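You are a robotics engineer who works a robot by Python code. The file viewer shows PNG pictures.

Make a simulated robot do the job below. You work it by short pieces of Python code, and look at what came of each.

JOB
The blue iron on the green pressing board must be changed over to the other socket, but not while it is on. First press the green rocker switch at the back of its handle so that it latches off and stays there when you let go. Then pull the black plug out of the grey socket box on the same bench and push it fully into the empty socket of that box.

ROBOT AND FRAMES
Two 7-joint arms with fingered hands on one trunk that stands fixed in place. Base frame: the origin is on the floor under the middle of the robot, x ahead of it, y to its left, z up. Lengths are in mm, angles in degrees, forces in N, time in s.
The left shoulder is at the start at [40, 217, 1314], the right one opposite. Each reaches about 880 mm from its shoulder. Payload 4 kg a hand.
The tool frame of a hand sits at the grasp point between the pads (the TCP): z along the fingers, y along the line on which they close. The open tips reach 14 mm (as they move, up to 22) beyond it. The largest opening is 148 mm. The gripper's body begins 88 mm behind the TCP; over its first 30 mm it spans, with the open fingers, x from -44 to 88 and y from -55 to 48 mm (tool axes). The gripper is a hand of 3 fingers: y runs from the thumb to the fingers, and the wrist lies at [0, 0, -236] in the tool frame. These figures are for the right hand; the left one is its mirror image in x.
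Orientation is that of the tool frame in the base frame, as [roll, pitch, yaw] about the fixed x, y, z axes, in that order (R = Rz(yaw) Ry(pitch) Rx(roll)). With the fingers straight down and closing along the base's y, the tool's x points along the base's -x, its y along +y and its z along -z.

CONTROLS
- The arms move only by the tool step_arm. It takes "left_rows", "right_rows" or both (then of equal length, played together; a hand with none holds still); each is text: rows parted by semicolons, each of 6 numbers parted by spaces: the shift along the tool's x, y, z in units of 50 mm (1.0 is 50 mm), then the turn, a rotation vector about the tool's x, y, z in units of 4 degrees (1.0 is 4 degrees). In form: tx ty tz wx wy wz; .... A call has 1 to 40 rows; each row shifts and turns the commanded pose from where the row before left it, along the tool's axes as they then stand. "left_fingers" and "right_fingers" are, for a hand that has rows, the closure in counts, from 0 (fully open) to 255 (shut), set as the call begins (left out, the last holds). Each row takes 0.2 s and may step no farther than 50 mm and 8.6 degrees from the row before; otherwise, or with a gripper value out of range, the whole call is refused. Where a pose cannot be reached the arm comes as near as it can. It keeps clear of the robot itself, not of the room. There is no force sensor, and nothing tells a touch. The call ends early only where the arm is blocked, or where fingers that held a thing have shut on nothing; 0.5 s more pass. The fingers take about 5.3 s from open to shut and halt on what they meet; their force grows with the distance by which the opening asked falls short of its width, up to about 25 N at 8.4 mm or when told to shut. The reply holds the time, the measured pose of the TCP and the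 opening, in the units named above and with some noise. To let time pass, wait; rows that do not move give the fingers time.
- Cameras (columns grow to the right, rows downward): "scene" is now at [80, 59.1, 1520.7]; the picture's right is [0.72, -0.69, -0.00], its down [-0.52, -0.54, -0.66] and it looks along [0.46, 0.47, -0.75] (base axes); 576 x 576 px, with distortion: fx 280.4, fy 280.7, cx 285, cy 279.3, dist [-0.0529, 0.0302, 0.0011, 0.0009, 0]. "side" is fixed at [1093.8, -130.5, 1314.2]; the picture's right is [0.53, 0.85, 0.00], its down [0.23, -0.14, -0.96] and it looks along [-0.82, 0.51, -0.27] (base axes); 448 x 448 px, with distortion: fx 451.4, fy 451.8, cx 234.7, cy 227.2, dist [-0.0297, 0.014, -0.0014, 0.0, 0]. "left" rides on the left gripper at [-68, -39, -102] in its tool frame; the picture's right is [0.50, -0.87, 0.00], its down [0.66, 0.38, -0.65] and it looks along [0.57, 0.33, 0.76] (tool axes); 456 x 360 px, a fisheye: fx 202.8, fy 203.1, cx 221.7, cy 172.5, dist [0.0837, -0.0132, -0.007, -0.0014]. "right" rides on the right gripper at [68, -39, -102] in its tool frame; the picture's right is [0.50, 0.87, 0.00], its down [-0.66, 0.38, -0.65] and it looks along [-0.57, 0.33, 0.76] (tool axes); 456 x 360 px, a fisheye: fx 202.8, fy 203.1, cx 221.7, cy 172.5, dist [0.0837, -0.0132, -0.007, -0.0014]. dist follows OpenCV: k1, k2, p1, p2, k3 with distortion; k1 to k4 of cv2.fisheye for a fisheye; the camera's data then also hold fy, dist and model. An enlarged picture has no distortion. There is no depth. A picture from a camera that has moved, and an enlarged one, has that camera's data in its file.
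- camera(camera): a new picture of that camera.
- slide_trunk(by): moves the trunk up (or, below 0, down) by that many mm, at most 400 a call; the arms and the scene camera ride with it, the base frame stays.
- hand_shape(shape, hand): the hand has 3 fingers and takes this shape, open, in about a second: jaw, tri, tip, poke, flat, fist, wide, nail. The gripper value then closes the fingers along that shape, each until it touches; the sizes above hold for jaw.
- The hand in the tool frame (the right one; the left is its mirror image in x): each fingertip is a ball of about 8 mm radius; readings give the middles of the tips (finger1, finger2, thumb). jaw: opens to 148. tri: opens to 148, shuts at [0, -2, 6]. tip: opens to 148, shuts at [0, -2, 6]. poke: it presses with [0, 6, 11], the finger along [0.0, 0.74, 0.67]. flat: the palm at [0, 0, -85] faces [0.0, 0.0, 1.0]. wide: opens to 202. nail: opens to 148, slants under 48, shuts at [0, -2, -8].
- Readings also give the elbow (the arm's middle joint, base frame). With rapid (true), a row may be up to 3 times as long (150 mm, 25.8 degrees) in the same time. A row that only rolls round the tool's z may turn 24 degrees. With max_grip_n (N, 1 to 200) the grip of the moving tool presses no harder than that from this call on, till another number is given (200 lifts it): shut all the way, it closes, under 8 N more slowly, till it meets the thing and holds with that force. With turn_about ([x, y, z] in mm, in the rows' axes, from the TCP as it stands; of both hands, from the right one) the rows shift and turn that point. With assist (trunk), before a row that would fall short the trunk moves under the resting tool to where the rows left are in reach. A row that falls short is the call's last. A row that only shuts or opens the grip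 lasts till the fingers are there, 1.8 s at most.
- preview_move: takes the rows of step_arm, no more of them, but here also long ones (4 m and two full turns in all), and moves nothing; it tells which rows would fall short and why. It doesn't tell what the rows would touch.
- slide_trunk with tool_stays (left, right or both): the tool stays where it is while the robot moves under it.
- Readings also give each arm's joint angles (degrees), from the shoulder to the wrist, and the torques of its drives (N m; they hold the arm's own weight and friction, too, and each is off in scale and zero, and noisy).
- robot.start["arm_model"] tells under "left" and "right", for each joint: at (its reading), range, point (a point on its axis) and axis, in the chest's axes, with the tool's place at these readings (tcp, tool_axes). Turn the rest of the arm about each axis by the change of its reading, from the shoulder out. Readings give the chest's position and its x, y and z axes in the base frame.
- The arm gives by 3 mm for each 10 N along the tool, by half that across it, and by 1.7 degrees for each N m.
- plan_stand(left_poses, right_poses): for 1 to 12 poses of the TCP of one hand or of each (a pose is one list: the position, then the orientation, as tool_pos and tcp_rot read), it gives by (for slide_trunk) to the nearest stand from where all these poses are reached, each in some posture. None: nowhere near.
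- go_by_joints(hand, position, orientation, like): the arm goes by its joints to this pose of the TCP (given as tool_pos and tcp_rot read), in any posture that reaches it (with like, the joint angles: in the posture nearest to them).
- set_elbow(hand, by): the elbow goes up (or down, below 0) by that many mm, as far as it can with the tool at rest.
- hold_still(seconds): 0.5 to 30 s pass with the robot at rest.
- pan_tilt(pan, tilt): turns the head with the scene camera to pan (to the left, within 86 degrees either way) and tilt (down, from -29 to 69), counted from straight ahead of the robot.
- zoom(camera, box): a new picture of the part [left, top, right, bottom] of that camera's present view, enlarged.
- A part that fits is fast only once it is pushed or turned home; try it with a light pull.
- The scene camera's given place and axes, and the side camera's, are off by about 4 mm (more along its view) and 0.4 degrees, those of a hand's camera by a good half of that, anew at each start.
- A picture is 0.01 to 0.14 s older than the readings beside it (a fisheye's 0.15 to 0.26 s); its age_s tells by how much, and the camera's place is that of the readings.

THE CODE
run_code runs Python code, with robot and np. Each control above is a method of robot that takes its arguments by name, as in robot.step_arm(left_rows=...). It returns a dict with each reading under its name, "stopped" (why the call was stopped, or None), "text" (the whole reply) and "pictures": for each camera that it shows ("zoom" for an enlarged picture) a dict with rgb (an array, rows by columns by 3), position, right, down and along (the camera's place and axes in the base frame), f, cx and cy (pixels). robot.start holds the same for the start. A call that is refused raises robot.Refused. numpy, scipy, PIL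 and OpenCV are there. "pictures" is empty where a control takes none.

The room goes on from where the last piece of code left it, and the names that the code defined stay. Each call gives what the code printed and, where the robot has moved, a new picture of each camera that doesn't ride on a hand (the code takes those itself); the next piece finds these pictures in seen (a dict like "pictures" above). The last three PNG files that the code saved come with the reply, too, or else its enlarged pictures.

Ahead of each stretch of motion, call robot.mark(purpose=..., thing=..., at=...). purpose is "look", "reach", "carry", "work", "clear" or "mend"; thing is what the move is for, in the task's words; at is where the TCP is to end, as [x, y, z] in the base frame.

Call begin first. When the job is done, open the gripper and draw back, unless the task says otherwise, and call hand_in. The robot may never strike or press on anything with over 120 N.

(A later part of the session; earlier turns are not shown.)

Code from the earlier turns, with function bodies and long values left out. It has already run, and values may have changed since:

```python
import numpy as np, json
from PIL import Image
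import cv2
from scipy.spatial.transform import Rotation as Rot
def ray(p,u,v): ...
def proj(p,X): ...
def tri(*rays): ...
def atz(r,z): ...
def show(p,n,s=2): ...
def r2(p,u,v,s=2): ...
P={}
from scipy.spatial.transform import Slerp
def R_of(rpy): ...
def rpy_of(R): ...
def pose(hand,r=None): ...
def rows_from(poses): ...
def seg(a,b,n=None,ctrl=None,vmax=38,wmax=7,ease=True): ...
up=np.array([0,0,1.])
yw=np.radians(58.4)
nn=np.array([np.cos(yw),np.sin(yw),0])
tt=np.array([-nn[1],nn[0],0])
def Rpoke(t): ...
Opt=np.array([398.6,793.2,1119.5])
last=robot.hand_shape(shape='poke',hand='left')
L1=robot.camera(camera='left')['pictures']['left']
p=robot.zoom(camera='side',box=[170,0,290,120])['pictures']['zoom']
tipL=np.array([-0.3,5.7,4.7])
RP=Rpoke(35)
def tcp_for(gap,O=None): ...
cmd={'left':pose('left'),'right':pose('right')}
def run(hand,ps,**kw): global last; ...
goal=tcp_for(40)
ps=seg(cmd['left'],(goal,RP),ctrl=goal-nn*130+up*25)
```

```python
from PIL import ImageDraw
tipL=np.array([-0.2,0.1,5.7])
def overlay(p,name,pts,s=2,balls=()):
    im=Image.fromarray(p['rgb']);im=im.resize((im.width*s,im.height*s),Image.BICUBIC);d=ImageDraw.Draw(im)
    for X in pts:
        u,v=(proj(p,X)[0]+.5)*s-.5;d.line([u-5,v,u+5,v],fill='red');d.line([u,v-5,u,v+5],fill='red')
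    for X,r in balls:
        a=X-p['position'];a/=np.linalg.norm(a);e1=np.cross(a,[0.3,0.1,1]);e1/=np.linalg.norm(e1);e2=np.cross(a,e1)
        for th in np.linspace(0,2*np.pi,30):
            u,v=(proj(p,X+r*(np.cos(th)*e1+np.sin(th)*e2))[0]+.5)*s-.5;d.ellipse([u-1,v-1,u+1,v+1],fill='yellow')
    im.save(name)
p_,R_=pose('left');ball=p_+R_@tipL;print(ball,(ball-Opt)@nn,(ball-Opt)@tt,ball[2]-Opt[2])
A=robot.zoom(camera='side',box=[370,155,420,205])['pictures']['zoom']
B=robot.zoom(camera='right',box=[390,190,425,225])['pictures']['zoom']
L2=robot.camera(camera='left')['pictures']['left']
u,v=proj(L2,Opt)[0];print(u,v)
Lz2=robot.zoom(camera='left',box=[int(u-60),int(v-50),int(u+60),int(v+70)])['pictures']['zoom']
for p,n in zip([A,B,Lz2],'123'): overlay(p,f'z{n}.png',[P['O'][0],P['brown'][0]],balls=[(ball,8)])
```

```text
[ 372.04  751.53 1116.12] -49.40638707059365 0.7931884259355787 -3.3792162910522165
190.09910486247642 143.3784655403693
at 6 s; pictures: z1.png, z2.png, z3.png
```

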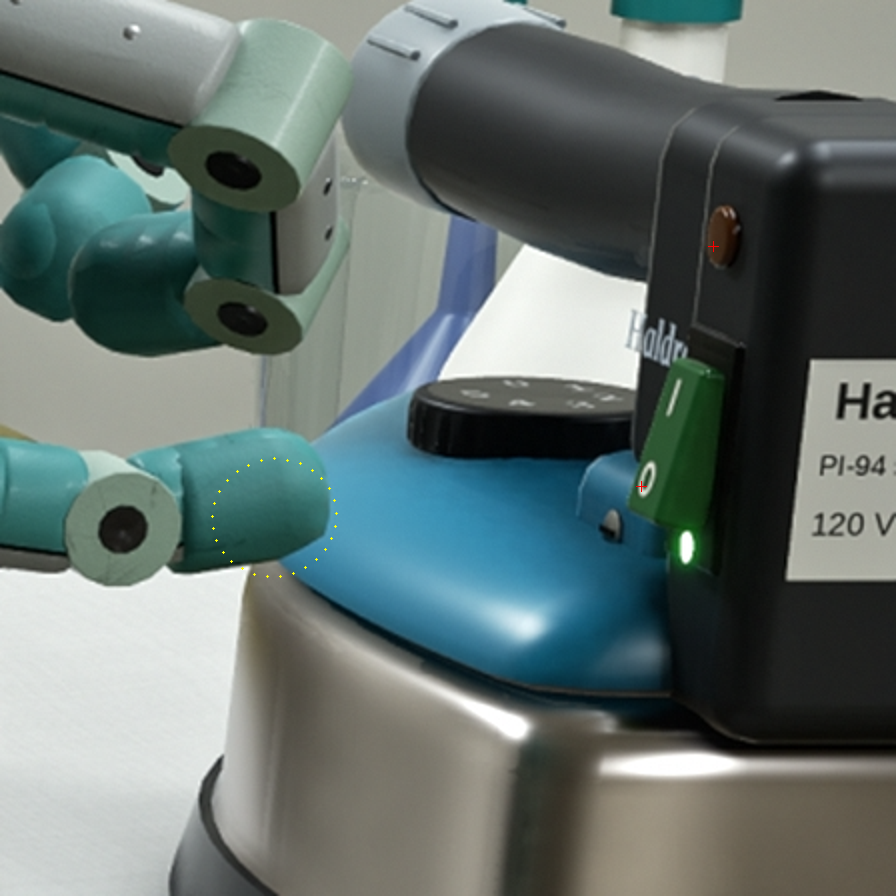

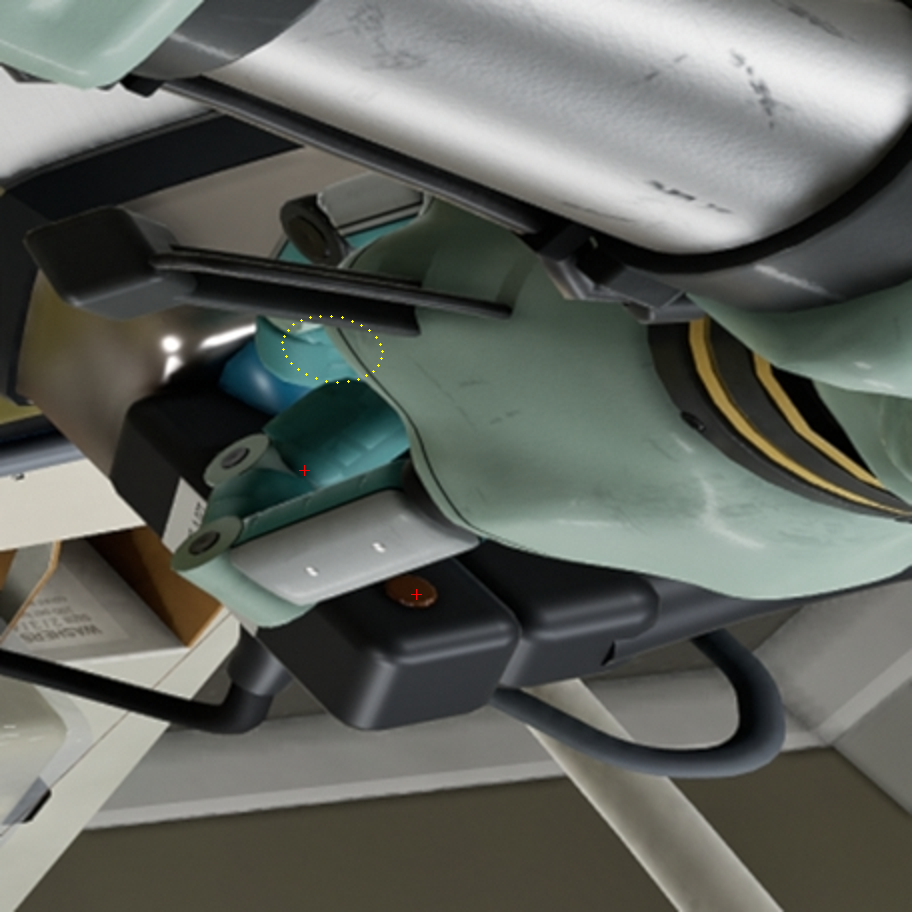

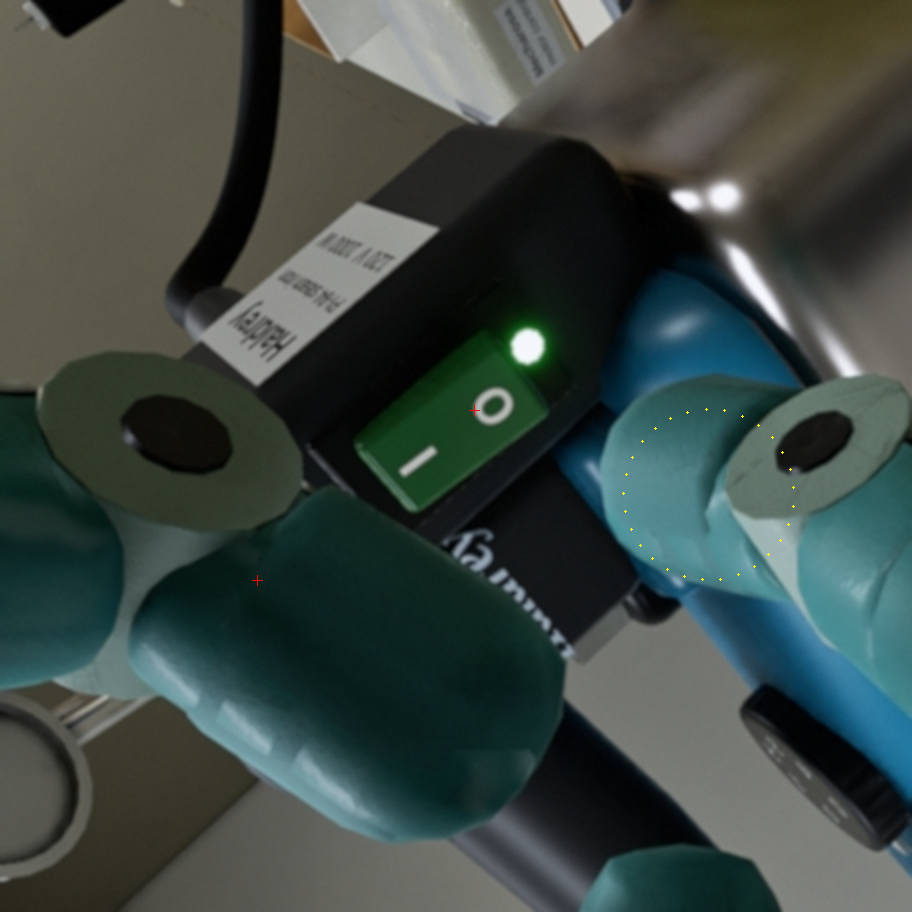

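```python
o,d=r2(Lz2,493,406)
O2=o+d*((P['O'][0]-o)@nn+1.0)/(d@nn);print(O2,(O2-Opt)@nn,(O2-Opt)@tt)
Oaim=O2-up*1.0
p_,R_=pose('left');ball=p_+R_@tipL
delta=(Oaim-nn*8)-ball;print(delta@nn,delta@tt,delta[2])
c0,Rc=cmd['left']
ps=seg((c0,Rc),(c0+delta-nn*5,Rc),n=4)
ps+=seg(ps[-1],(c0+delta+nn*2.5,Rc),n=4,ease=False)[1:]
robot.mark(purpose='work',thing='green rocker switch',at=[float(v) for v in ps[-1][0]])
run('left',ps)
def look_sw():
    p_,R_=pose('left');ball=p_+R_@np.array(last['left_fingertips'][2]);print('ball',ball,(ball-Oaim)@nn+8,(ball-Oaim)@tt,ball[2]-Oaim[2])
    A=robot.zoom(camera='side',box=[370,155,420,205])['pictures']['zoom']
    L=robot.camera(camera='left')['pictures']['left']
    u,v=proj(L,Opt)[0]
    Lz=robot.zoom(camera='left',box=[int(u-60),int(v-60),int(u+60),int(v+60)])['pictures']['zoom']
    overlay(A,'z1.png',[P['brown'][0]]);overlay(Lz,'z2.png',[O2])
    return A,Lz
A2,Lz3=look_sw()
```

```text
[ 397.94  794.68 1118.36] 0.9113248139850373 1.3383203724139505
42.317711884578706 0.5451319464783815 1.2434114041004705
stopped None t 8.6 pos [ 390.9  784.6 1122.2] err [-1.58 -0.27  3.43] rot err [ 0.  -0.   0.3] open 0.1
 tips [[-16.8, 9.9, -32.4], [16.2, 10.4, -31.8], [-0.4, 0.1, 5.6]] q [57.6, 19.8, 74.0, 97.6, 131.1, 91.5, 111.7] tq [12.52, 8.0, -5.73, 2.87, 0.43, -0.19, 0.07] elbow [325.6, 366.7, 1143.9]
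ball [ 393.65  788.36 1119.07] 0.3757718864488613 0.338022717460863 1.705692047814864
at 9 s; pictures: scene, side, z1.png, z2.png
```

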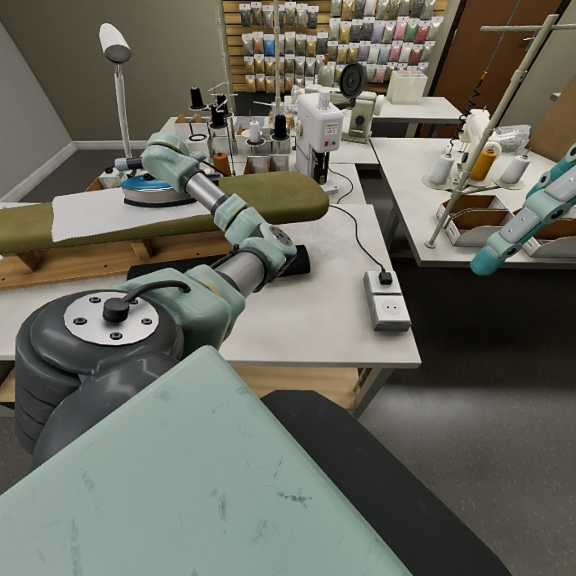

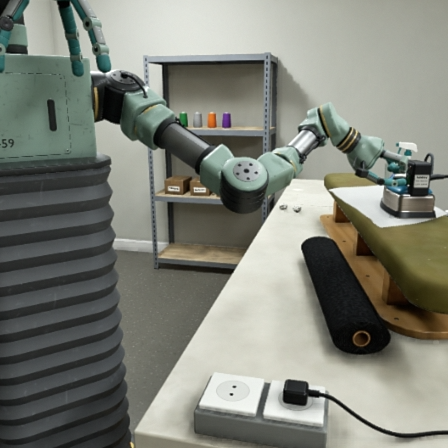

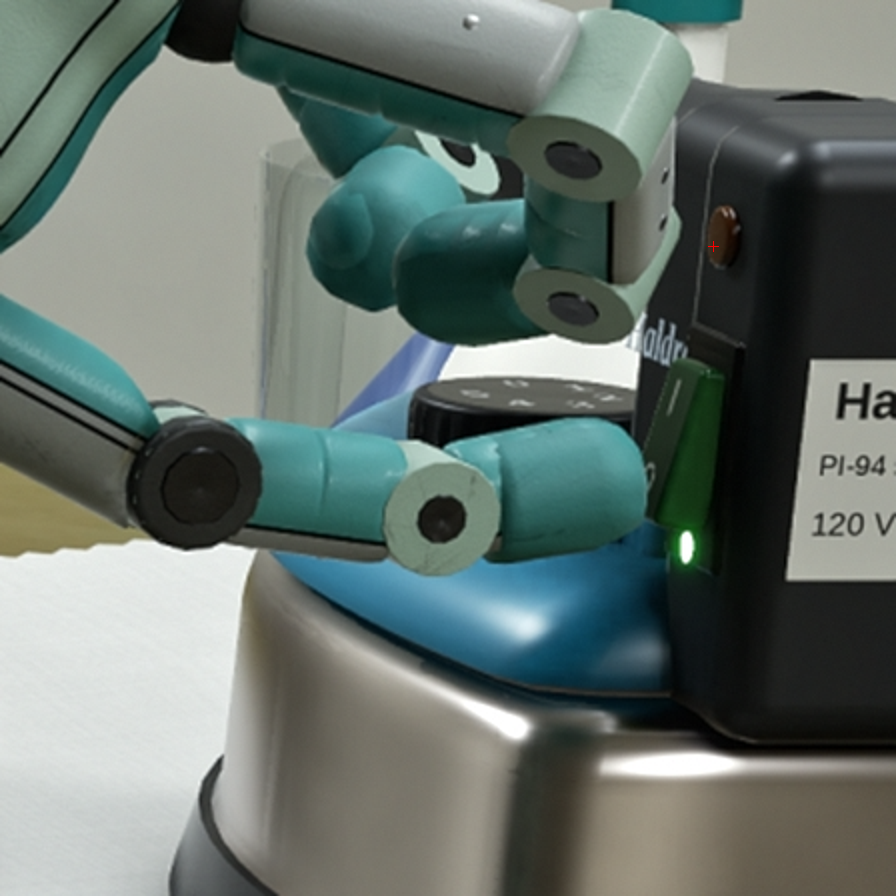

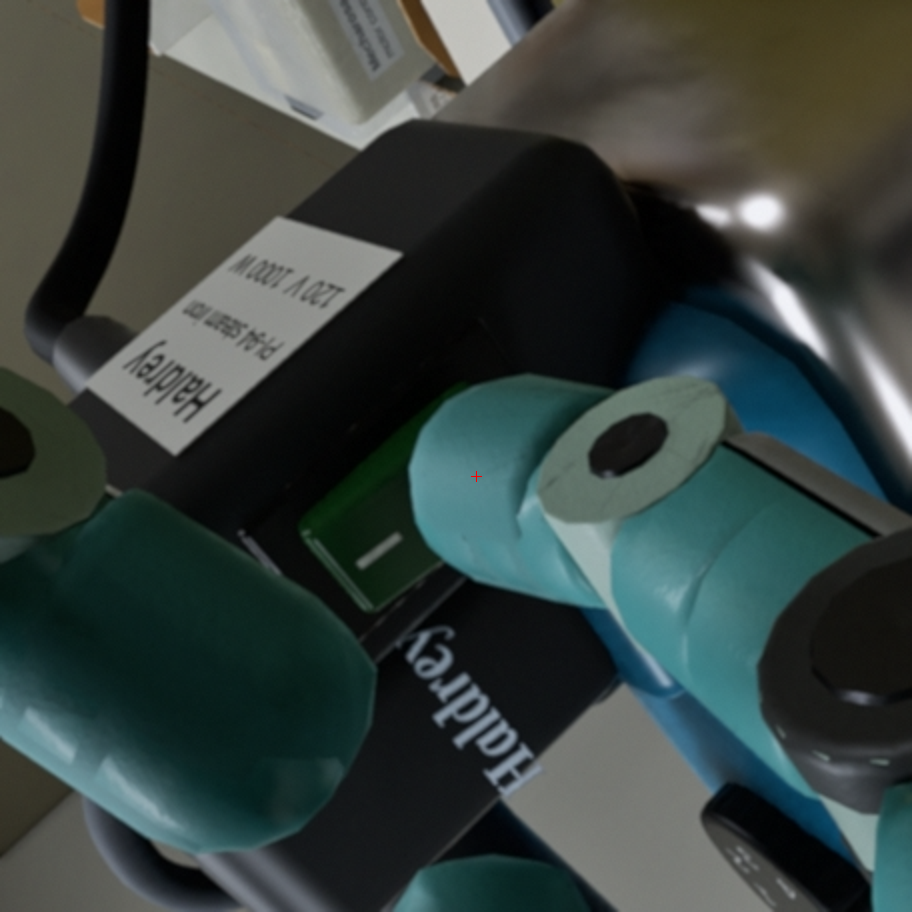

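```python
c0,Rc=cmd['left']
ps=seg((c0,Rc),(c0+nn*3.5-up*0.7,Rc),n=3,ease=False)
robot.mark(purpose='work',thing='green rocker switch',at=[float(v) for v in ps[-1][0]])
run('left',ps)
A3,Lz4=look_sw()
```

```text
stopped None t 9.6 pos [ 394.1  787.5 1122.4] err [-0.22 -0.35  4.33] rot err [ 0.03 -0.14  0.2 ] open 0.1
 tips [[-16.8, 9.9, -32.4], [16.2, 10.4, -31.8], [-0.4, 0.1, 5.6]] q [57.8, 19.9, 74.0, 96.9, 131.1, 90.9, 112.1] tq [12.9, 7.9, -5.86, 2.58, 0.65, -0.21, 0.06] elbow [329.8, 367.1, 1144.8]
ball [ 396.87  791.26 1119.28] 4.527347125697264 -0.8814829152719482 1.9145060696700966
at 10 s; pictures: scene, side, z1.png, z2.png
```

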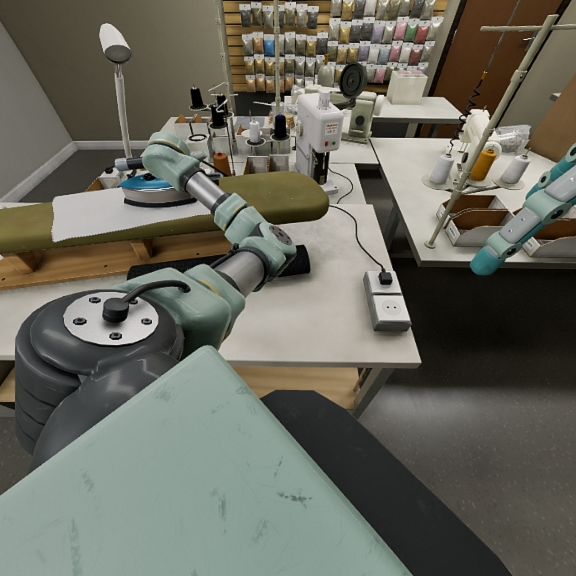

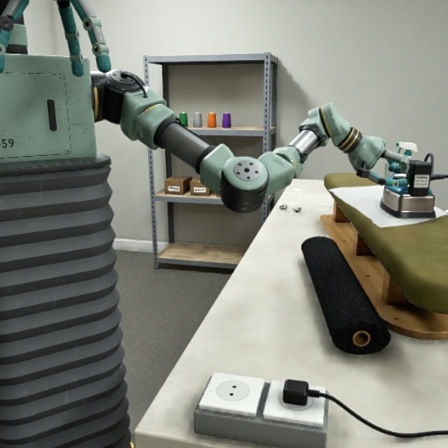

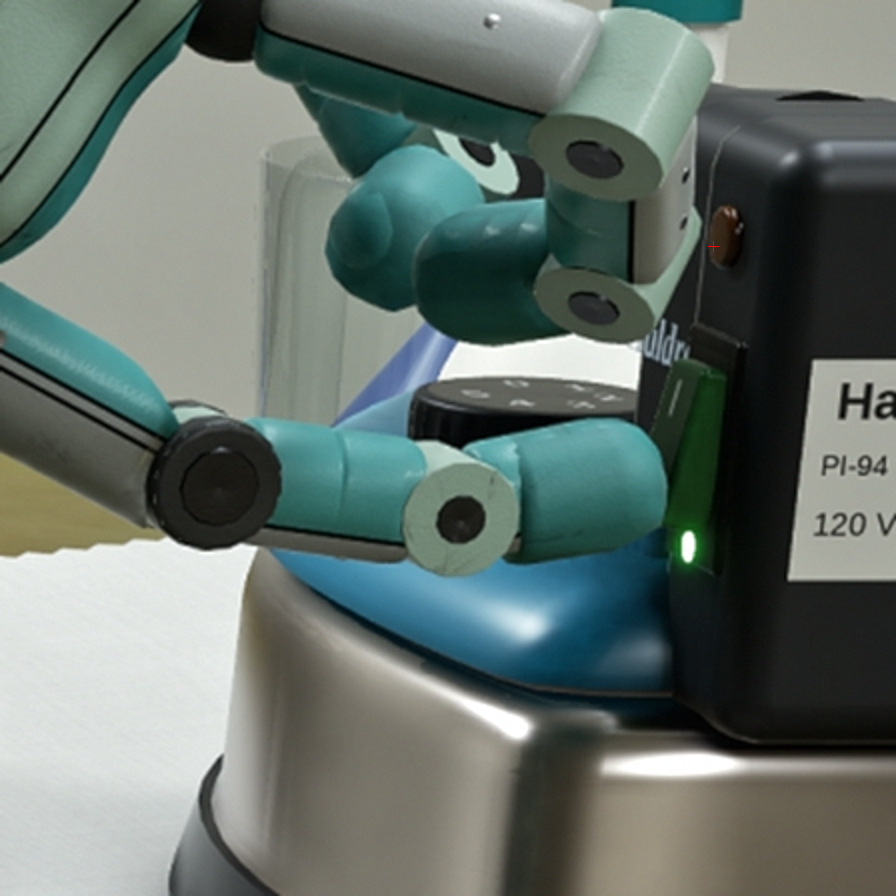

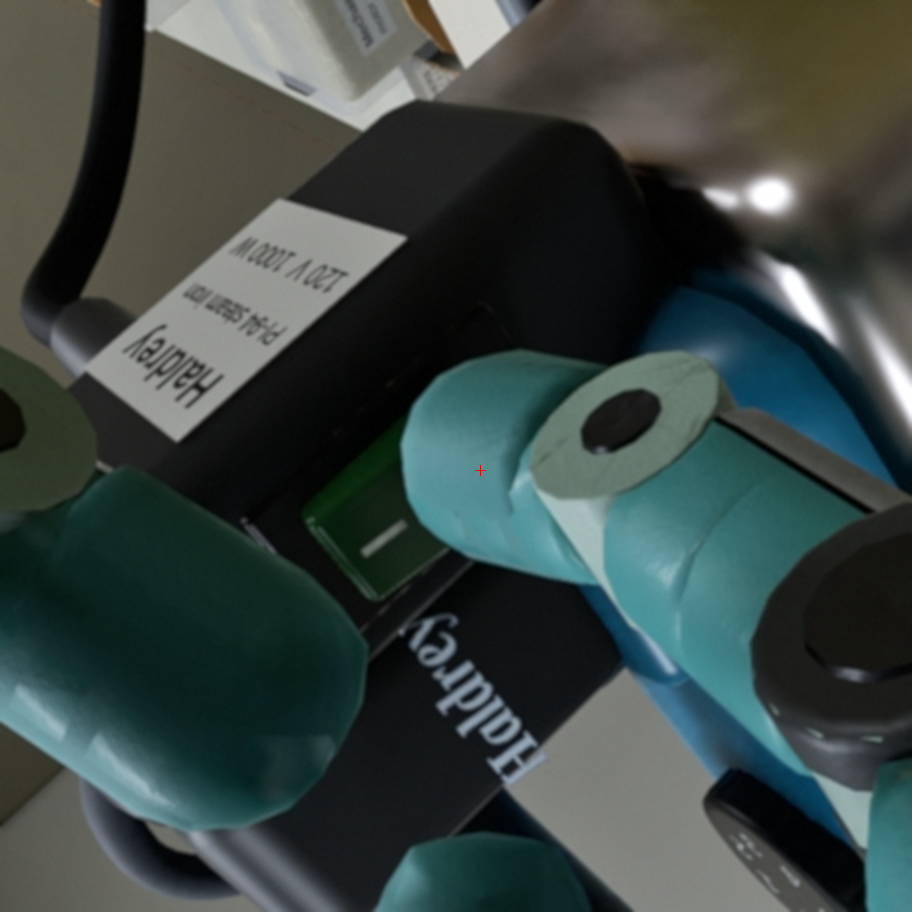

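```python
c0,Rc=cmd['left']
ps=seg((c0,Rc),(c0+nn*1.5-up*3.2+tt*1.0,Rc),n=3,ease=False)
robot.mark(purpose='work',thing='green rocker switch',at=[float(v) for v in ps[-1][0]])
run('left',ps)
A4,Lz5=look_sw()
```

```text
stopped None t 10.6 pos [ 391.7  789.  1117.8] err [-2.55 -0.65  2.93] rot err [ 0.03 -0.14  0.2 ] open 0.1
 tips [[-16.8, 9.9, -32.4], [16.2, 10.4, -31.8], [-0.4, 0.1, 5.6]] q [57.5, 20.1, 74.4, 96.5, 131.7, 90.3, 112.2] tq [11.71, 6.93, -5.23, 3.37, 0.52, -0.02, -0.02] elbow [324.5, 367.3, 1140.6]
ball [ 394.47  792.76 1114.68] 4.547371352583628 1.9486405856265139 -2.68549393033004
at 11 s; pictures: scene, side, z1.png, z2.png
```

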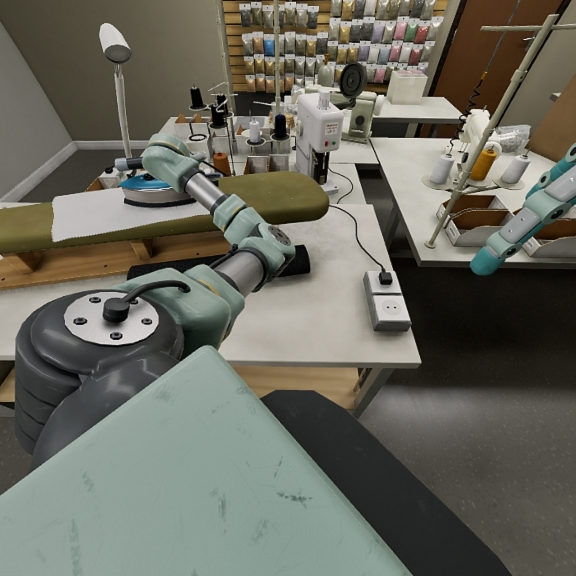

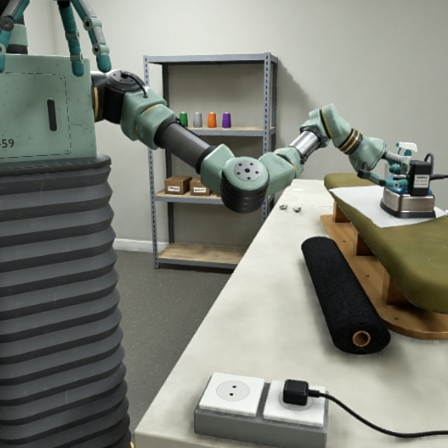

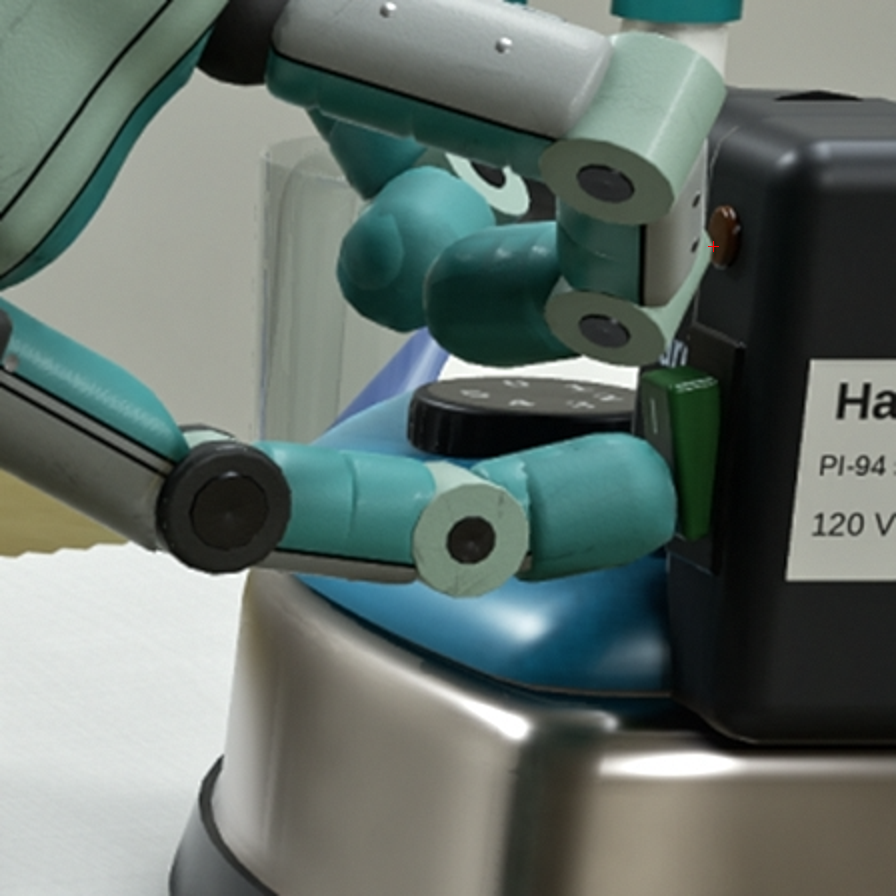

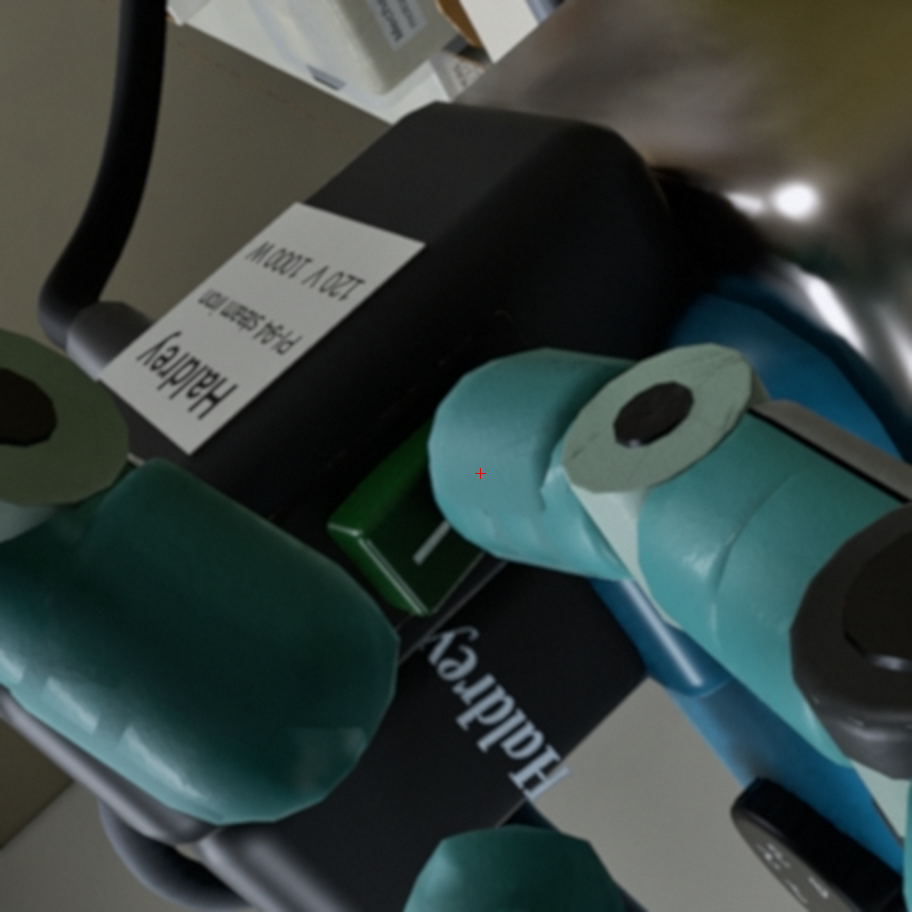

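```python
Sp=robot.zoom(camera='side',box=[258,362,333,437])['pictures']['zoom']
Se=robot.zoom(camera='side',box=[195,355,270,430])['pictures']['zoom']
Cp=robot.zoom(camera='scene',box=[362,258,408,304])['pictures']['zoom']
Ce=robot.zoom(camera='scene',box=[368,286,414,332])['pictures']['zoom']
Rp=robot.zoom(camera='right',box=[203,115,263,175])['pictures']['zoom']
show(Sp,'z1.png');show(Cp,'z2.png');show(Rp,'z3.png')
```

```text
at 11 s; pictures: z1.png, z2.png, z3.png
```

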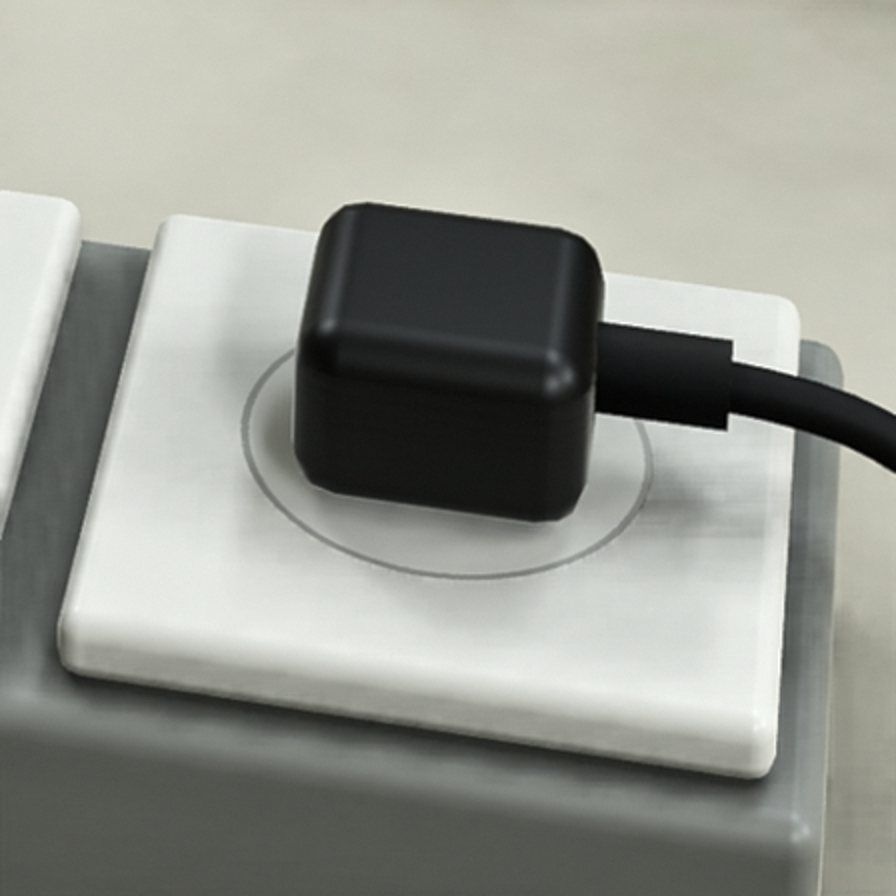

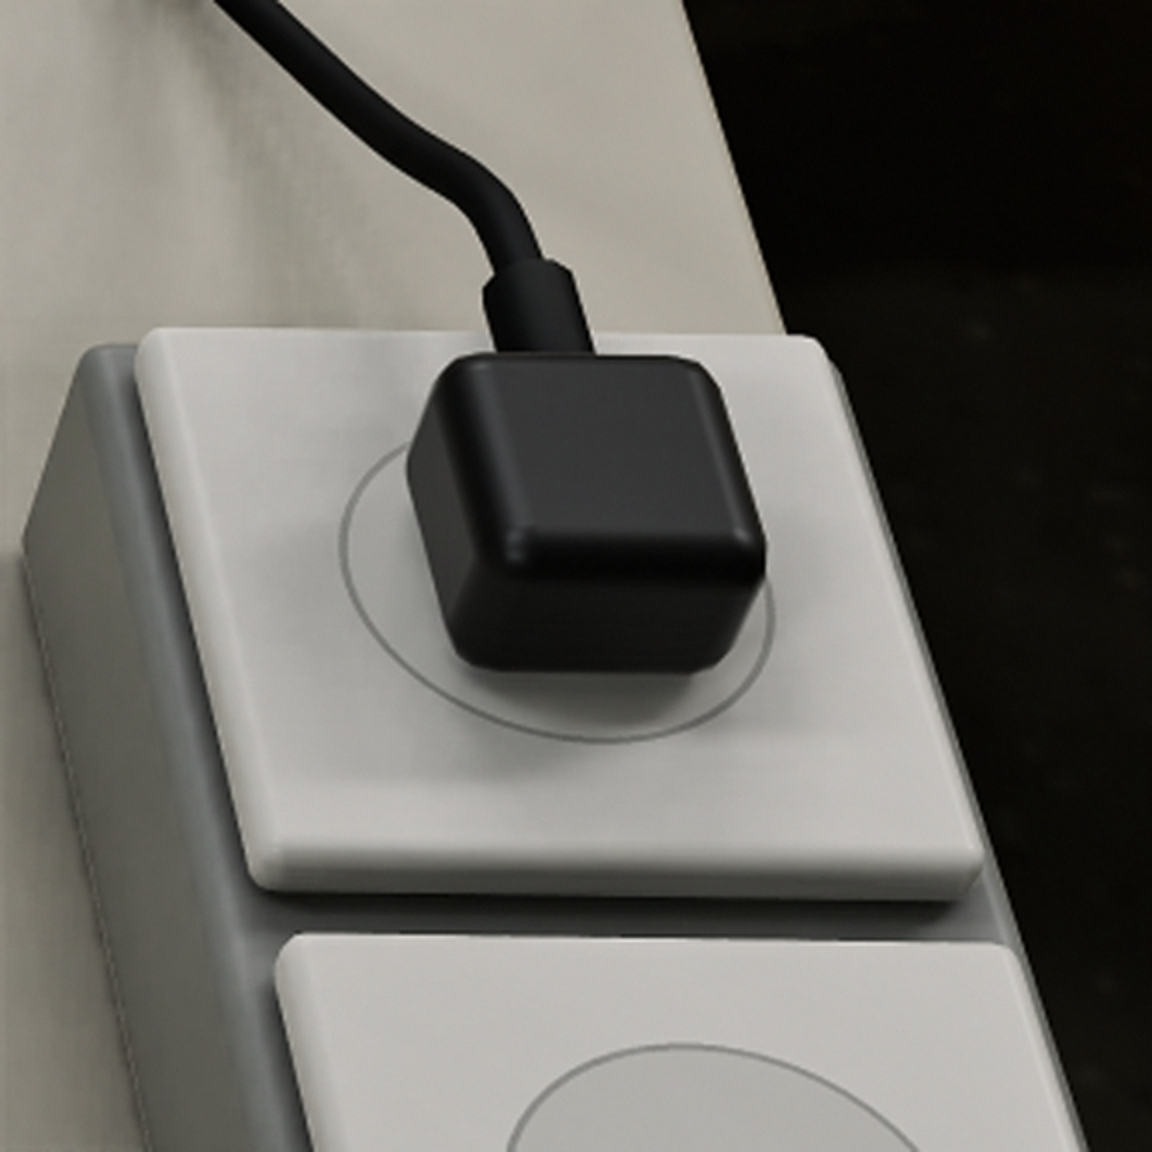

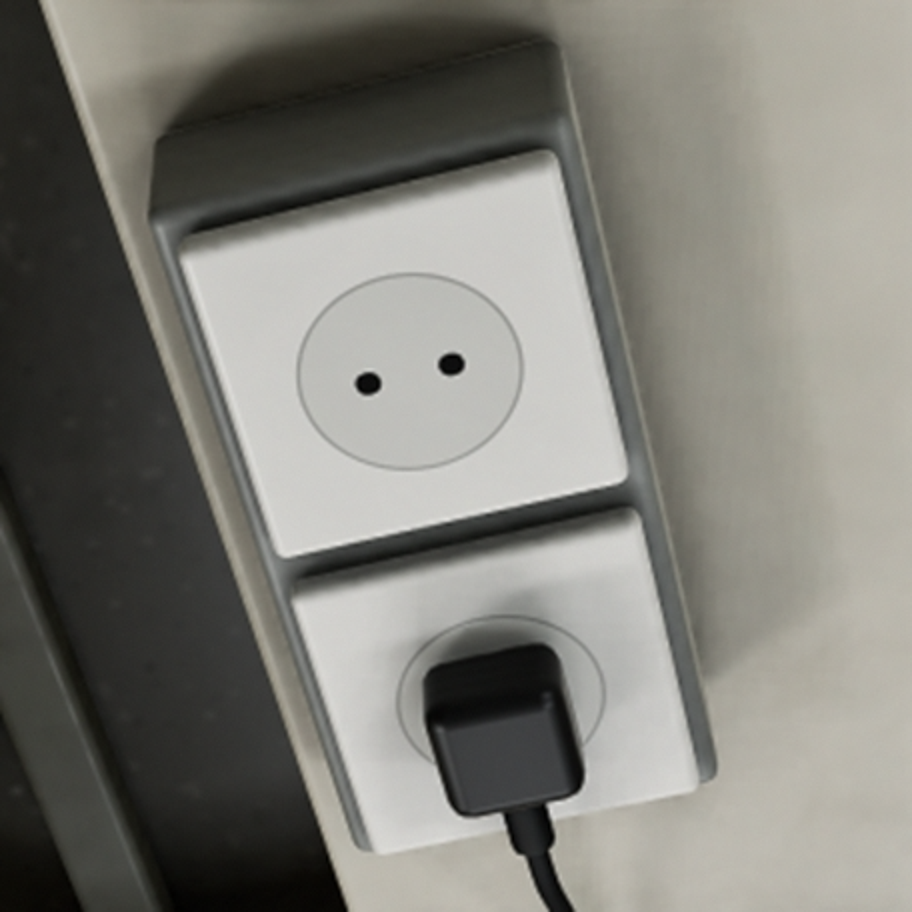

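```python
from scipy import ndimage as ndi, optimize as opt
def gray(p): return p['rgb'].astype(float).mean(2)
def sample(p,X):
    uv=proj(p,X);return ndi.map_coordinates(gray(p),[uv[:,1],uv[:,0]],order=1,cval=np.nan)
def hole_px(p,X,rad=5):
    u,v=proj(p,X)[0];g=gray(p)
    s=max(np.linalg.norm(proj(p,X+np.array(e))[0]-[u,v]) for e in [(rad,0,0),(0,rad,0)])*1.5
    yy,xx=np.mgrid[:g.shape[0],:g.shape[1]];win=(xx-u)**2+(yy-v)**2<s*s
    th=(np.median(g[win])+g[win].min())/2
    lab,n=ndi.label(g<th);ids=[i for i in np.unique(lab[win]) if i]
    cs=[ndi.center_of_mass(lab==i) for i in ids];c=min(cs,key=lambda c:(c[1]-u)**2+(c[0]-v)**2)
    return c[1],c[0]
hA=np.array([591.3,182.7,893.5]);hB=np.array([605.,169.2,893.5])
for h in (hA,hB):
    rs=[ray(p,*hole_px(p,h)) for p in (Se,Ce,Rp)];print(tri(*rs),[atz(r,893.5) for r in rs])
def ring(p,c,z,r0=25.5,w=4):
    c=np.array(c[:2],float)
    for it in range(3):
        pts=[]
        for th in np.radians(np.arange(0,360,4)):
            rr=np.arange(r0-w,r0+w,0.1);X=np.c_[c[0]+rr*np.cos(th),c[1]+rr*np.sin(th),rr*0+z]
            g=sample(p,X)
            if np.isnan(g).any() or g.min()<60: continue
            dg=ndi.gaussian_filter1d(g,2,mode='nearest')-ndi.gaussian_filter1d(g,10,mode='nearest');i=dg.argmin()
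            if dg[i]<-5 and 3<i<len(rr)-4: pts.append(X[i,:2])
        pts=np.array(pts)
        f=opt.least_squares(lambda q:np.linalg.norm(pts-q[:2],axis=1)-q[2],[*c,r0],loss='cauchy',f_scale=.15)
        c=f.x[:2];r0=f.x[2];w=2
    return np.r_[c,z],r0,len(pts)
for a,b in [(Se,Sp),(Ce,Cp),(Rp,Rp)]:
    e=ring(a,[598,176],893.5);f=ring(b,[663,242],893.5);d=f[0]-e[0]
    print(e,f,np.linalg.norm(d),np.degrees(np.arctan2(d[1],d[0])))
```

```text
(array([591.91, 183.43, 893.96]), [1.2, 0.7, 1.8]) [array([591.6 , 182.41, 893.5 ]), array([591.54, 183.05, 893.5 ]), array([593.24, 185.32, 893.5 ])]
(array([605.27, 170.07, 893.9 ]), [1.2, 0.7, 1.9]) [array([605.1 , 168.98, 893.5 ]), array([604.97, 169.54, 893.5 ]), array([606.48, 172.07, 893.5 ])]
(array([598.41, 175.7 , 893.5 ]), np.float64(24.78293497367962), 90) (array([664.65, 241.96, 893.5 ]), np.float64(24.80867117757744), 58) 93.6925990044978 45.007636909964184
(array([598.29, 176.32, 893.5 ]), np.float64(24.959364834950723), 90) (array([665.78, 243.01, 893.5 ]), np.float64(24.951239278485655), 56) 94.87727120415538 44.65708629995452
(array([599.96, 178.72, 893.5 ]), np.float64(24.475063997910844), 90) (array([665.52, 244.65, 893.5 ]), np.float64(24.525139208651876), 64) 92.97281207062628 45.15973445345819
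at 11 s; pictures: none, as the robot has not moved
```

```python
from scipy.spatial import ConvexHull
ey=np.array([1,1,0])/2**.5;ex=np.array([1,-1,0])/2**.5
def support_pts(p,thr=70):
    m=gray(p)<thr
    return m
def rbox_support(p,c,R,half,r,dirs):
    cs=np.array([[a,b,d] for a in(-1,1) for b in(-1,1) for d in(-1,1)])*(np.array(half)-r)
    X=(cs[:,None]+r*SPH[None]).reshape(-1,3)@R.T+c
    uv=proj(p,X);return (uv@dirs.T).max(0),uv
k=np.arange(600)+.5;ph=np.arccos(1-2*k/600);th=np.pi*(1+5**.5)*k;SPH=np.c_[np.cos(th)*np.sin(ph),np.sin(th)*np.sin(ph),np.cos(ph)]
def plugmask(p,X,ks):
    m=(gray(p)<85).astype(np.uint8);m=ndi.binary_fill_holes(m).astype(np.uint8)
    m2=cv2.morphologyEx(m,cv2.MORPH_OPEN,cv2.getStructuringElement(cv2.MORPH_RECT,(ks,ks)))
    return m,m2
sil={'S':(Sp,[(372,202),(345,205),(325,222),(312,265),(298,335),(294,440),(297,468),(311,485),(335,494),(535,521),(565,519),(581,502),(587,470),(605,285),(601,255),(588,237),(565,227)],np.array([664.65,241.96])),
'C':(Cp,[(480,351),(455,355),(440,372),(412,440),(406,468),(452,645),(467,665),(490,671),(690,674),(715,667),(730,650),(764,580),(767,545),(720,385),(706,363),(680,355)],np.array([665.78,243.01]))}
RB=np.stack([ex,ey,up],1)
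def hull_dist(uv,pts):
    h=ConvexHull(uv);return (pts@h.equations[:,:2].T+h.equations[:,2]).max(1)
def res(q):
    out=[]
    for p,pts,c in sil.values():
        cc=np.r_[c,893.5+q[2]/2+q[6]]+ex*q[4]+ey*q[5]
        _,uv=rbox_support(p,cc,RB,q[:3]/2,q[3],np.eye(2))
        out+=list(hull_dist(uv,(np.array(pts)+.5)/2-.5))
    return np.array(out)
f=opt.least_squares(res,np.array([32,34,24,4,0,0,0.]),diff_step=None,x_scale=1,jac='3-point');print(f.x,np.abs(f.fun).mean())
Rg=np.stack([np.cross(ey,-up),ey,-up],1);print(rpy_of(Rg))
Pl=np.array([665.,242.5,893.5]);Em=Pl-ey*94
poses=[[*(X+up*h),*rpy_of(Rg)] for X in (Pl,Em) for h in (15,70)]
poses=[[float(v) for v in q] for q in poses]
print(robot.plan_stand(left_poses=poses)['text'])
print(robot.plan_stand(right_poses=poses)['text'])
```

```text
[33.26 35.38 23.2   4.94  0.13  0.08  0.58] 0.473275470705659
[180.   0. 135.]
by: None
by: None
at 11 s; pictures: scene, side
```

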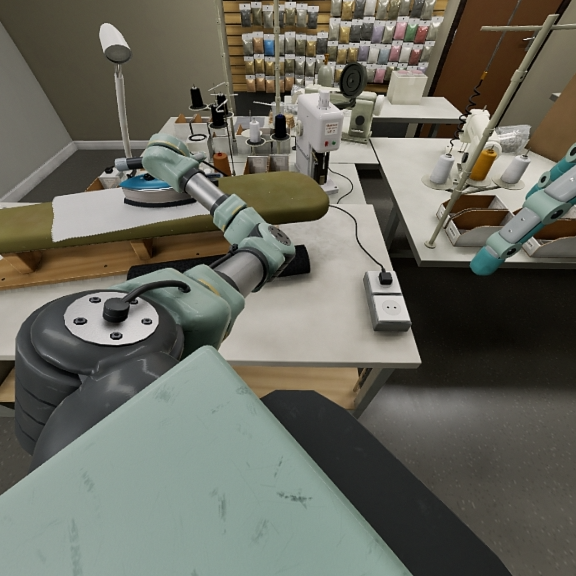

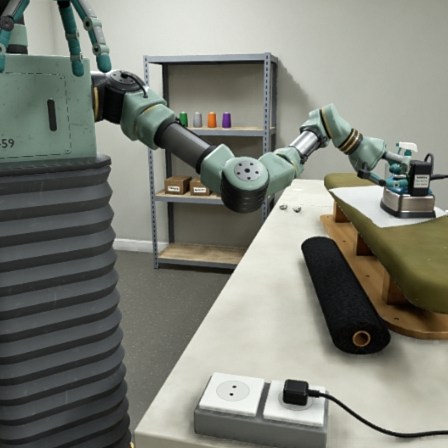

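```python
AM=robot.start['arm_model']
def fk(hand,q,chest=None,full=False):
    m=AM[hand];R=np.eye(3);t=np.zeros(3);pts=[];axs=[]
    for i in range(7):
        a=np.array(m['axis'][i]);a=a/np.linalg.norm(a);p=np.array(m['point'][i])
        pts.append(R@p+t);axs.append(R@a)
        Ri=Rot.from_rotvec(a*np.radians(q[i]-m['at'][i])).as_matrix()
        t=t+R@(p-Ri@p);R=R@Ri
    cp=np.array(last['chest position']) if chest is None else chest;CA=np.array(last['chest axes']).T
    pos=cp+CA@(R@np.array(m['tcp'])+t);Rt=CA@R@np.array(m['tool_axes']).T
    if full: return pos,Rt,[cp+CA@p for p in pts],[CA@a for a in axs]
    return pos,Rt
print(fk('left',last['left_joint angles'])[0],last['left_tool_pos'],rpy_of(fk('left',last['left_joint angles'])[1]),last['left_tcp_rot'])
def ik(hand,p,R,q0,dz=0):
    ch=np.array(last['chest position'])+up*dz;rg=np.array(AM[hand]['range'])
    def r(q):
        a,b=fk(hand,q,ch);return np.r_[a-p,200*Rot.from_matrix(b@R.T).as_rotvec(),0.003*(q-q0)]
    f=opt.least_squares(r,np.clip(q0,rg[:,0]+3,rg[:,1]-3),bounds=(rg[:,0]+2,rg[:,1]-2));return f.x,np.linalg.norm(f.fun[:6])
def Rgrip(yawy,lean,leandir=None):
    y=np.array([np.cos(np.radians(yawy)),np.sin(np.radians(yawy)),0]);R=np.stack([np.cross(y,-up),y,-up],1)
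    d=y if leandir is None else np.array([np.cos(np.radians(leandir)),np.sin(np.radians(leandir)),0])
    return Rot.from_rotvec(np.cross(-up,d)*np.radians(lean)).as_matrix()@R
q0=np.array(last['left_joint angles'])
for yawy in (45,-45,135):
  for lean in (0,5,10,15,20):
    R=Rgrip(yawy,lean,45)
    poses=[[float(v) for v in [*(X+up*h),*rpy_of(R)]] for X in (Pl,Em) for h in (15,60)]
    print(yawy,lean,robot.plan_stand(left_poses=poses)['text'],ik('left',Pl+up*17,R,q0,-150))
```

```text
[ 387.29  787.33 1121.76] [391.7, 789.0, 1117.8] [124.77   0.05 148.67] [124.9, 0.1, 148.6]
45 0 by: None (array([ 76.89, -10.64,  48.08,  39.98,  82.71, 129.47, 158.63]), np.float64(0.0006231585912104299))
45 5 by: None (array([ 74.7 , -15.47,  49.8 ,  49.27,  79.77, 125.49, 156.97]), np.float64(0.0004894057949276024))
45 10 by: -100.0 (array([ 72.55, -19.41,  49.93,  56.53,  79.37, 120.51, 157.13]), np.float64(0.00043084137202524216))
45 15 by: -100.0 (array([ 68.27, -21.  ,  43.4 ,  62.57,  82.57, 119.4 , 157.58]), np.float64(0.000359452085276702))
45 20 by: -100.0 (array([ 63.28, -21.  ,  34.84,  67.7 ,  86.52, 119.62, 158.87]), np.float64(0.0003411556311755133))
-45 0 by: None (array([ 78.2 , -11.68,  53.66,  39.98,  79.1 , 126.62,  69.12]), np.float64(0.00035069009206913066))
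-45 5 by: None (array([ 77.02, -17.1 ,  57.59,  49.27,  75.62, 120.61,  68.02]), np.float64(0.00033917677787484614))
-45 10 by: -100.0 (array([ 74.84, -21.  ,  56.67,  56.54,  76.28, 115.87,  68.08]), np.float64(0.00030866570991243907))
-45 15 by: -100.0 (array([ 68.28, -21.  ,  43.43,  62.57,  82.56, 119.38,  67.57]), np.float64(0.00032325963990560035))
-45 20 by: -100.0 (array([ 63.29, -21.  ,  34.86,  67.7 ,  86.51, 119.61,  68.86]), np.float64(0.0003274442455347269))
135 0 by: None (array([ 71.2 , -19.49,  56.66,  83.06,  53.49, 162.  , 170.  ]), np.float64(131.9809657804392))
135 5 by: -100.0 (array([ 69.3 , -19.94,  53.47,  85.86,  55.61, 162.  , 170.  ]), np.float64(132.74283463039978))
135 10 by: -100.0 (array([ 67.39, -20.28,  50.37,  88.66,  57.67, 162.  , 170.  ]), np.float64(134.42193929015048))
135 15 by: -100.0 (array([ 65.47, -20.49,  47.38,  91.43,  59.67, 162.  , 170.  ]), np.float64(136.99538023335722))
135 20 by: -100.0 (array([ 63.58, -20.59,  44.5 ,  94.17,  61.6 , 162.  , 170.  ]), np.float64(140.42897079357098))
at 11 s; pictures: scene, side
```

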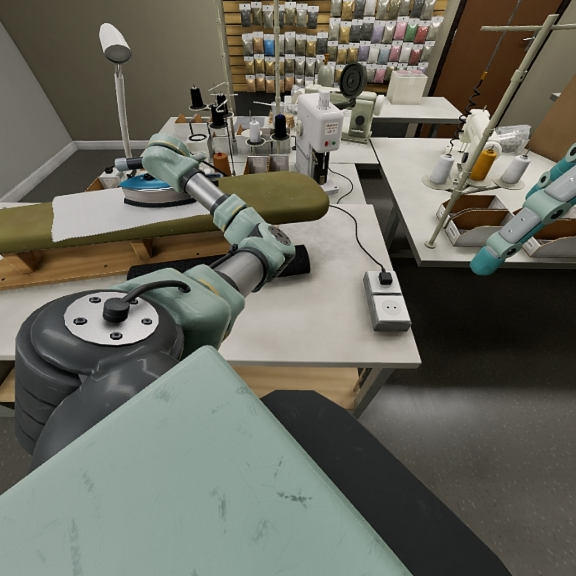

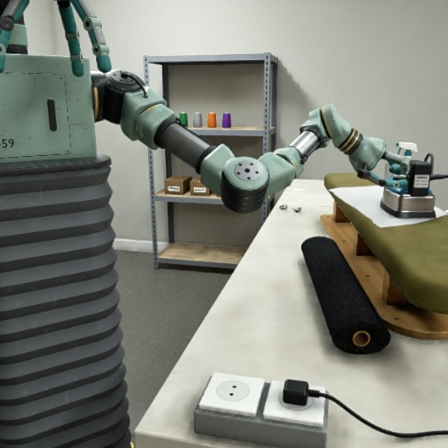

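```python
c0,Rc=cmd['left']
goal=c0-nn*90+up*25-tt*10
ps=seg((c0,Rc),(goal,Rc),ctrl=c0-nn*45,n=5)
robot.mark(purpose='clear',thing='green rocker switch',at=[float(v) for v in goal])
run('left',ps)
robot.mark(purpose='reach',thing='black plug',at=[float(v) for v in Pl+up*65])
last=robot.hand_shape(shape='jaw',hand='left');print(last['text'])
A5=robot.zoom(camera='side',box=[370,155,420,205])['pictures']['zoom'];overlay(A5,'z1.png',[P['brown'][0]])
```

```text
stopped None t 12.0 pos [ 354.9  707.  1143.8] err [-0.71 -0.76  3.93] rot err [ 0.03 -0.14  0.2 ] open 0.1
 tips [[-16.8, 9.9, -32.4], [16.2, 10.4, -31.8], [-0.4, 0.1, 5.6]] q [55.3, 12.9, 71.4, 118.8, 121.8, 110.6, 100.7] tq [12.1, 6.27, -5.36, 2.61, 0.38, 0.06, -0.02] elbow [332.5, 327.8, 1120.9]
t: 12.9
left_tool_pos: [355.0, 707.3, 1143.8]
left_tcp_rot: [124.9, 0.1, 148.6]
left_opening: 147.3
left_shape: jaw
left_fingertips: [[-69.9, 40.1, 6.2], [70.2, 39.9, 6.3], [-0.8, -80.7, 7.0]]
left_joint angles: [55.3, 13.0, 71.4, 118.7, 121.7, 110.7, 100.6]
left_joint torques: [11.66, 6.62, -5.06, 2.44, 0.44, -0.02, 0.03]
left_elbow: [332.5, 327.8, 1120.9]
right_tool_pos: [382.5, 21.4, 1359.5]
right_tcp_rot: [-179.9, -0.3, 180.0]
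right_opening: 147.8
right_shape: jaw
right_fingertips: [[71.6, 41.5, 6.4], [-70.8, 41.4, 5.9], [0.0, -82.0, 6.6]]
right_joint angles: [125.3, 9.7, -83.2, 90.5, -98.9, 125.8, 132.1]
right_joint torques: [14.74, 2.79, 6.63, -3.44, 0.12, 0.28, 0.15]
right_elbow: [337.1, -246.7, 1525.3]
trunk travel left (down, up): [-484.0, 22.0]
chest position: [6.3, 2.8, 1312.9]
chest axes: [[1.0, 0.0, -0.0041], [0.0, 1.0, -0.0016], [0.0041, 0.0016, 1.0]]
head pan, tilt: [46.0, 48.8]
at 13 s; pictures: scene, side, z1.png
```

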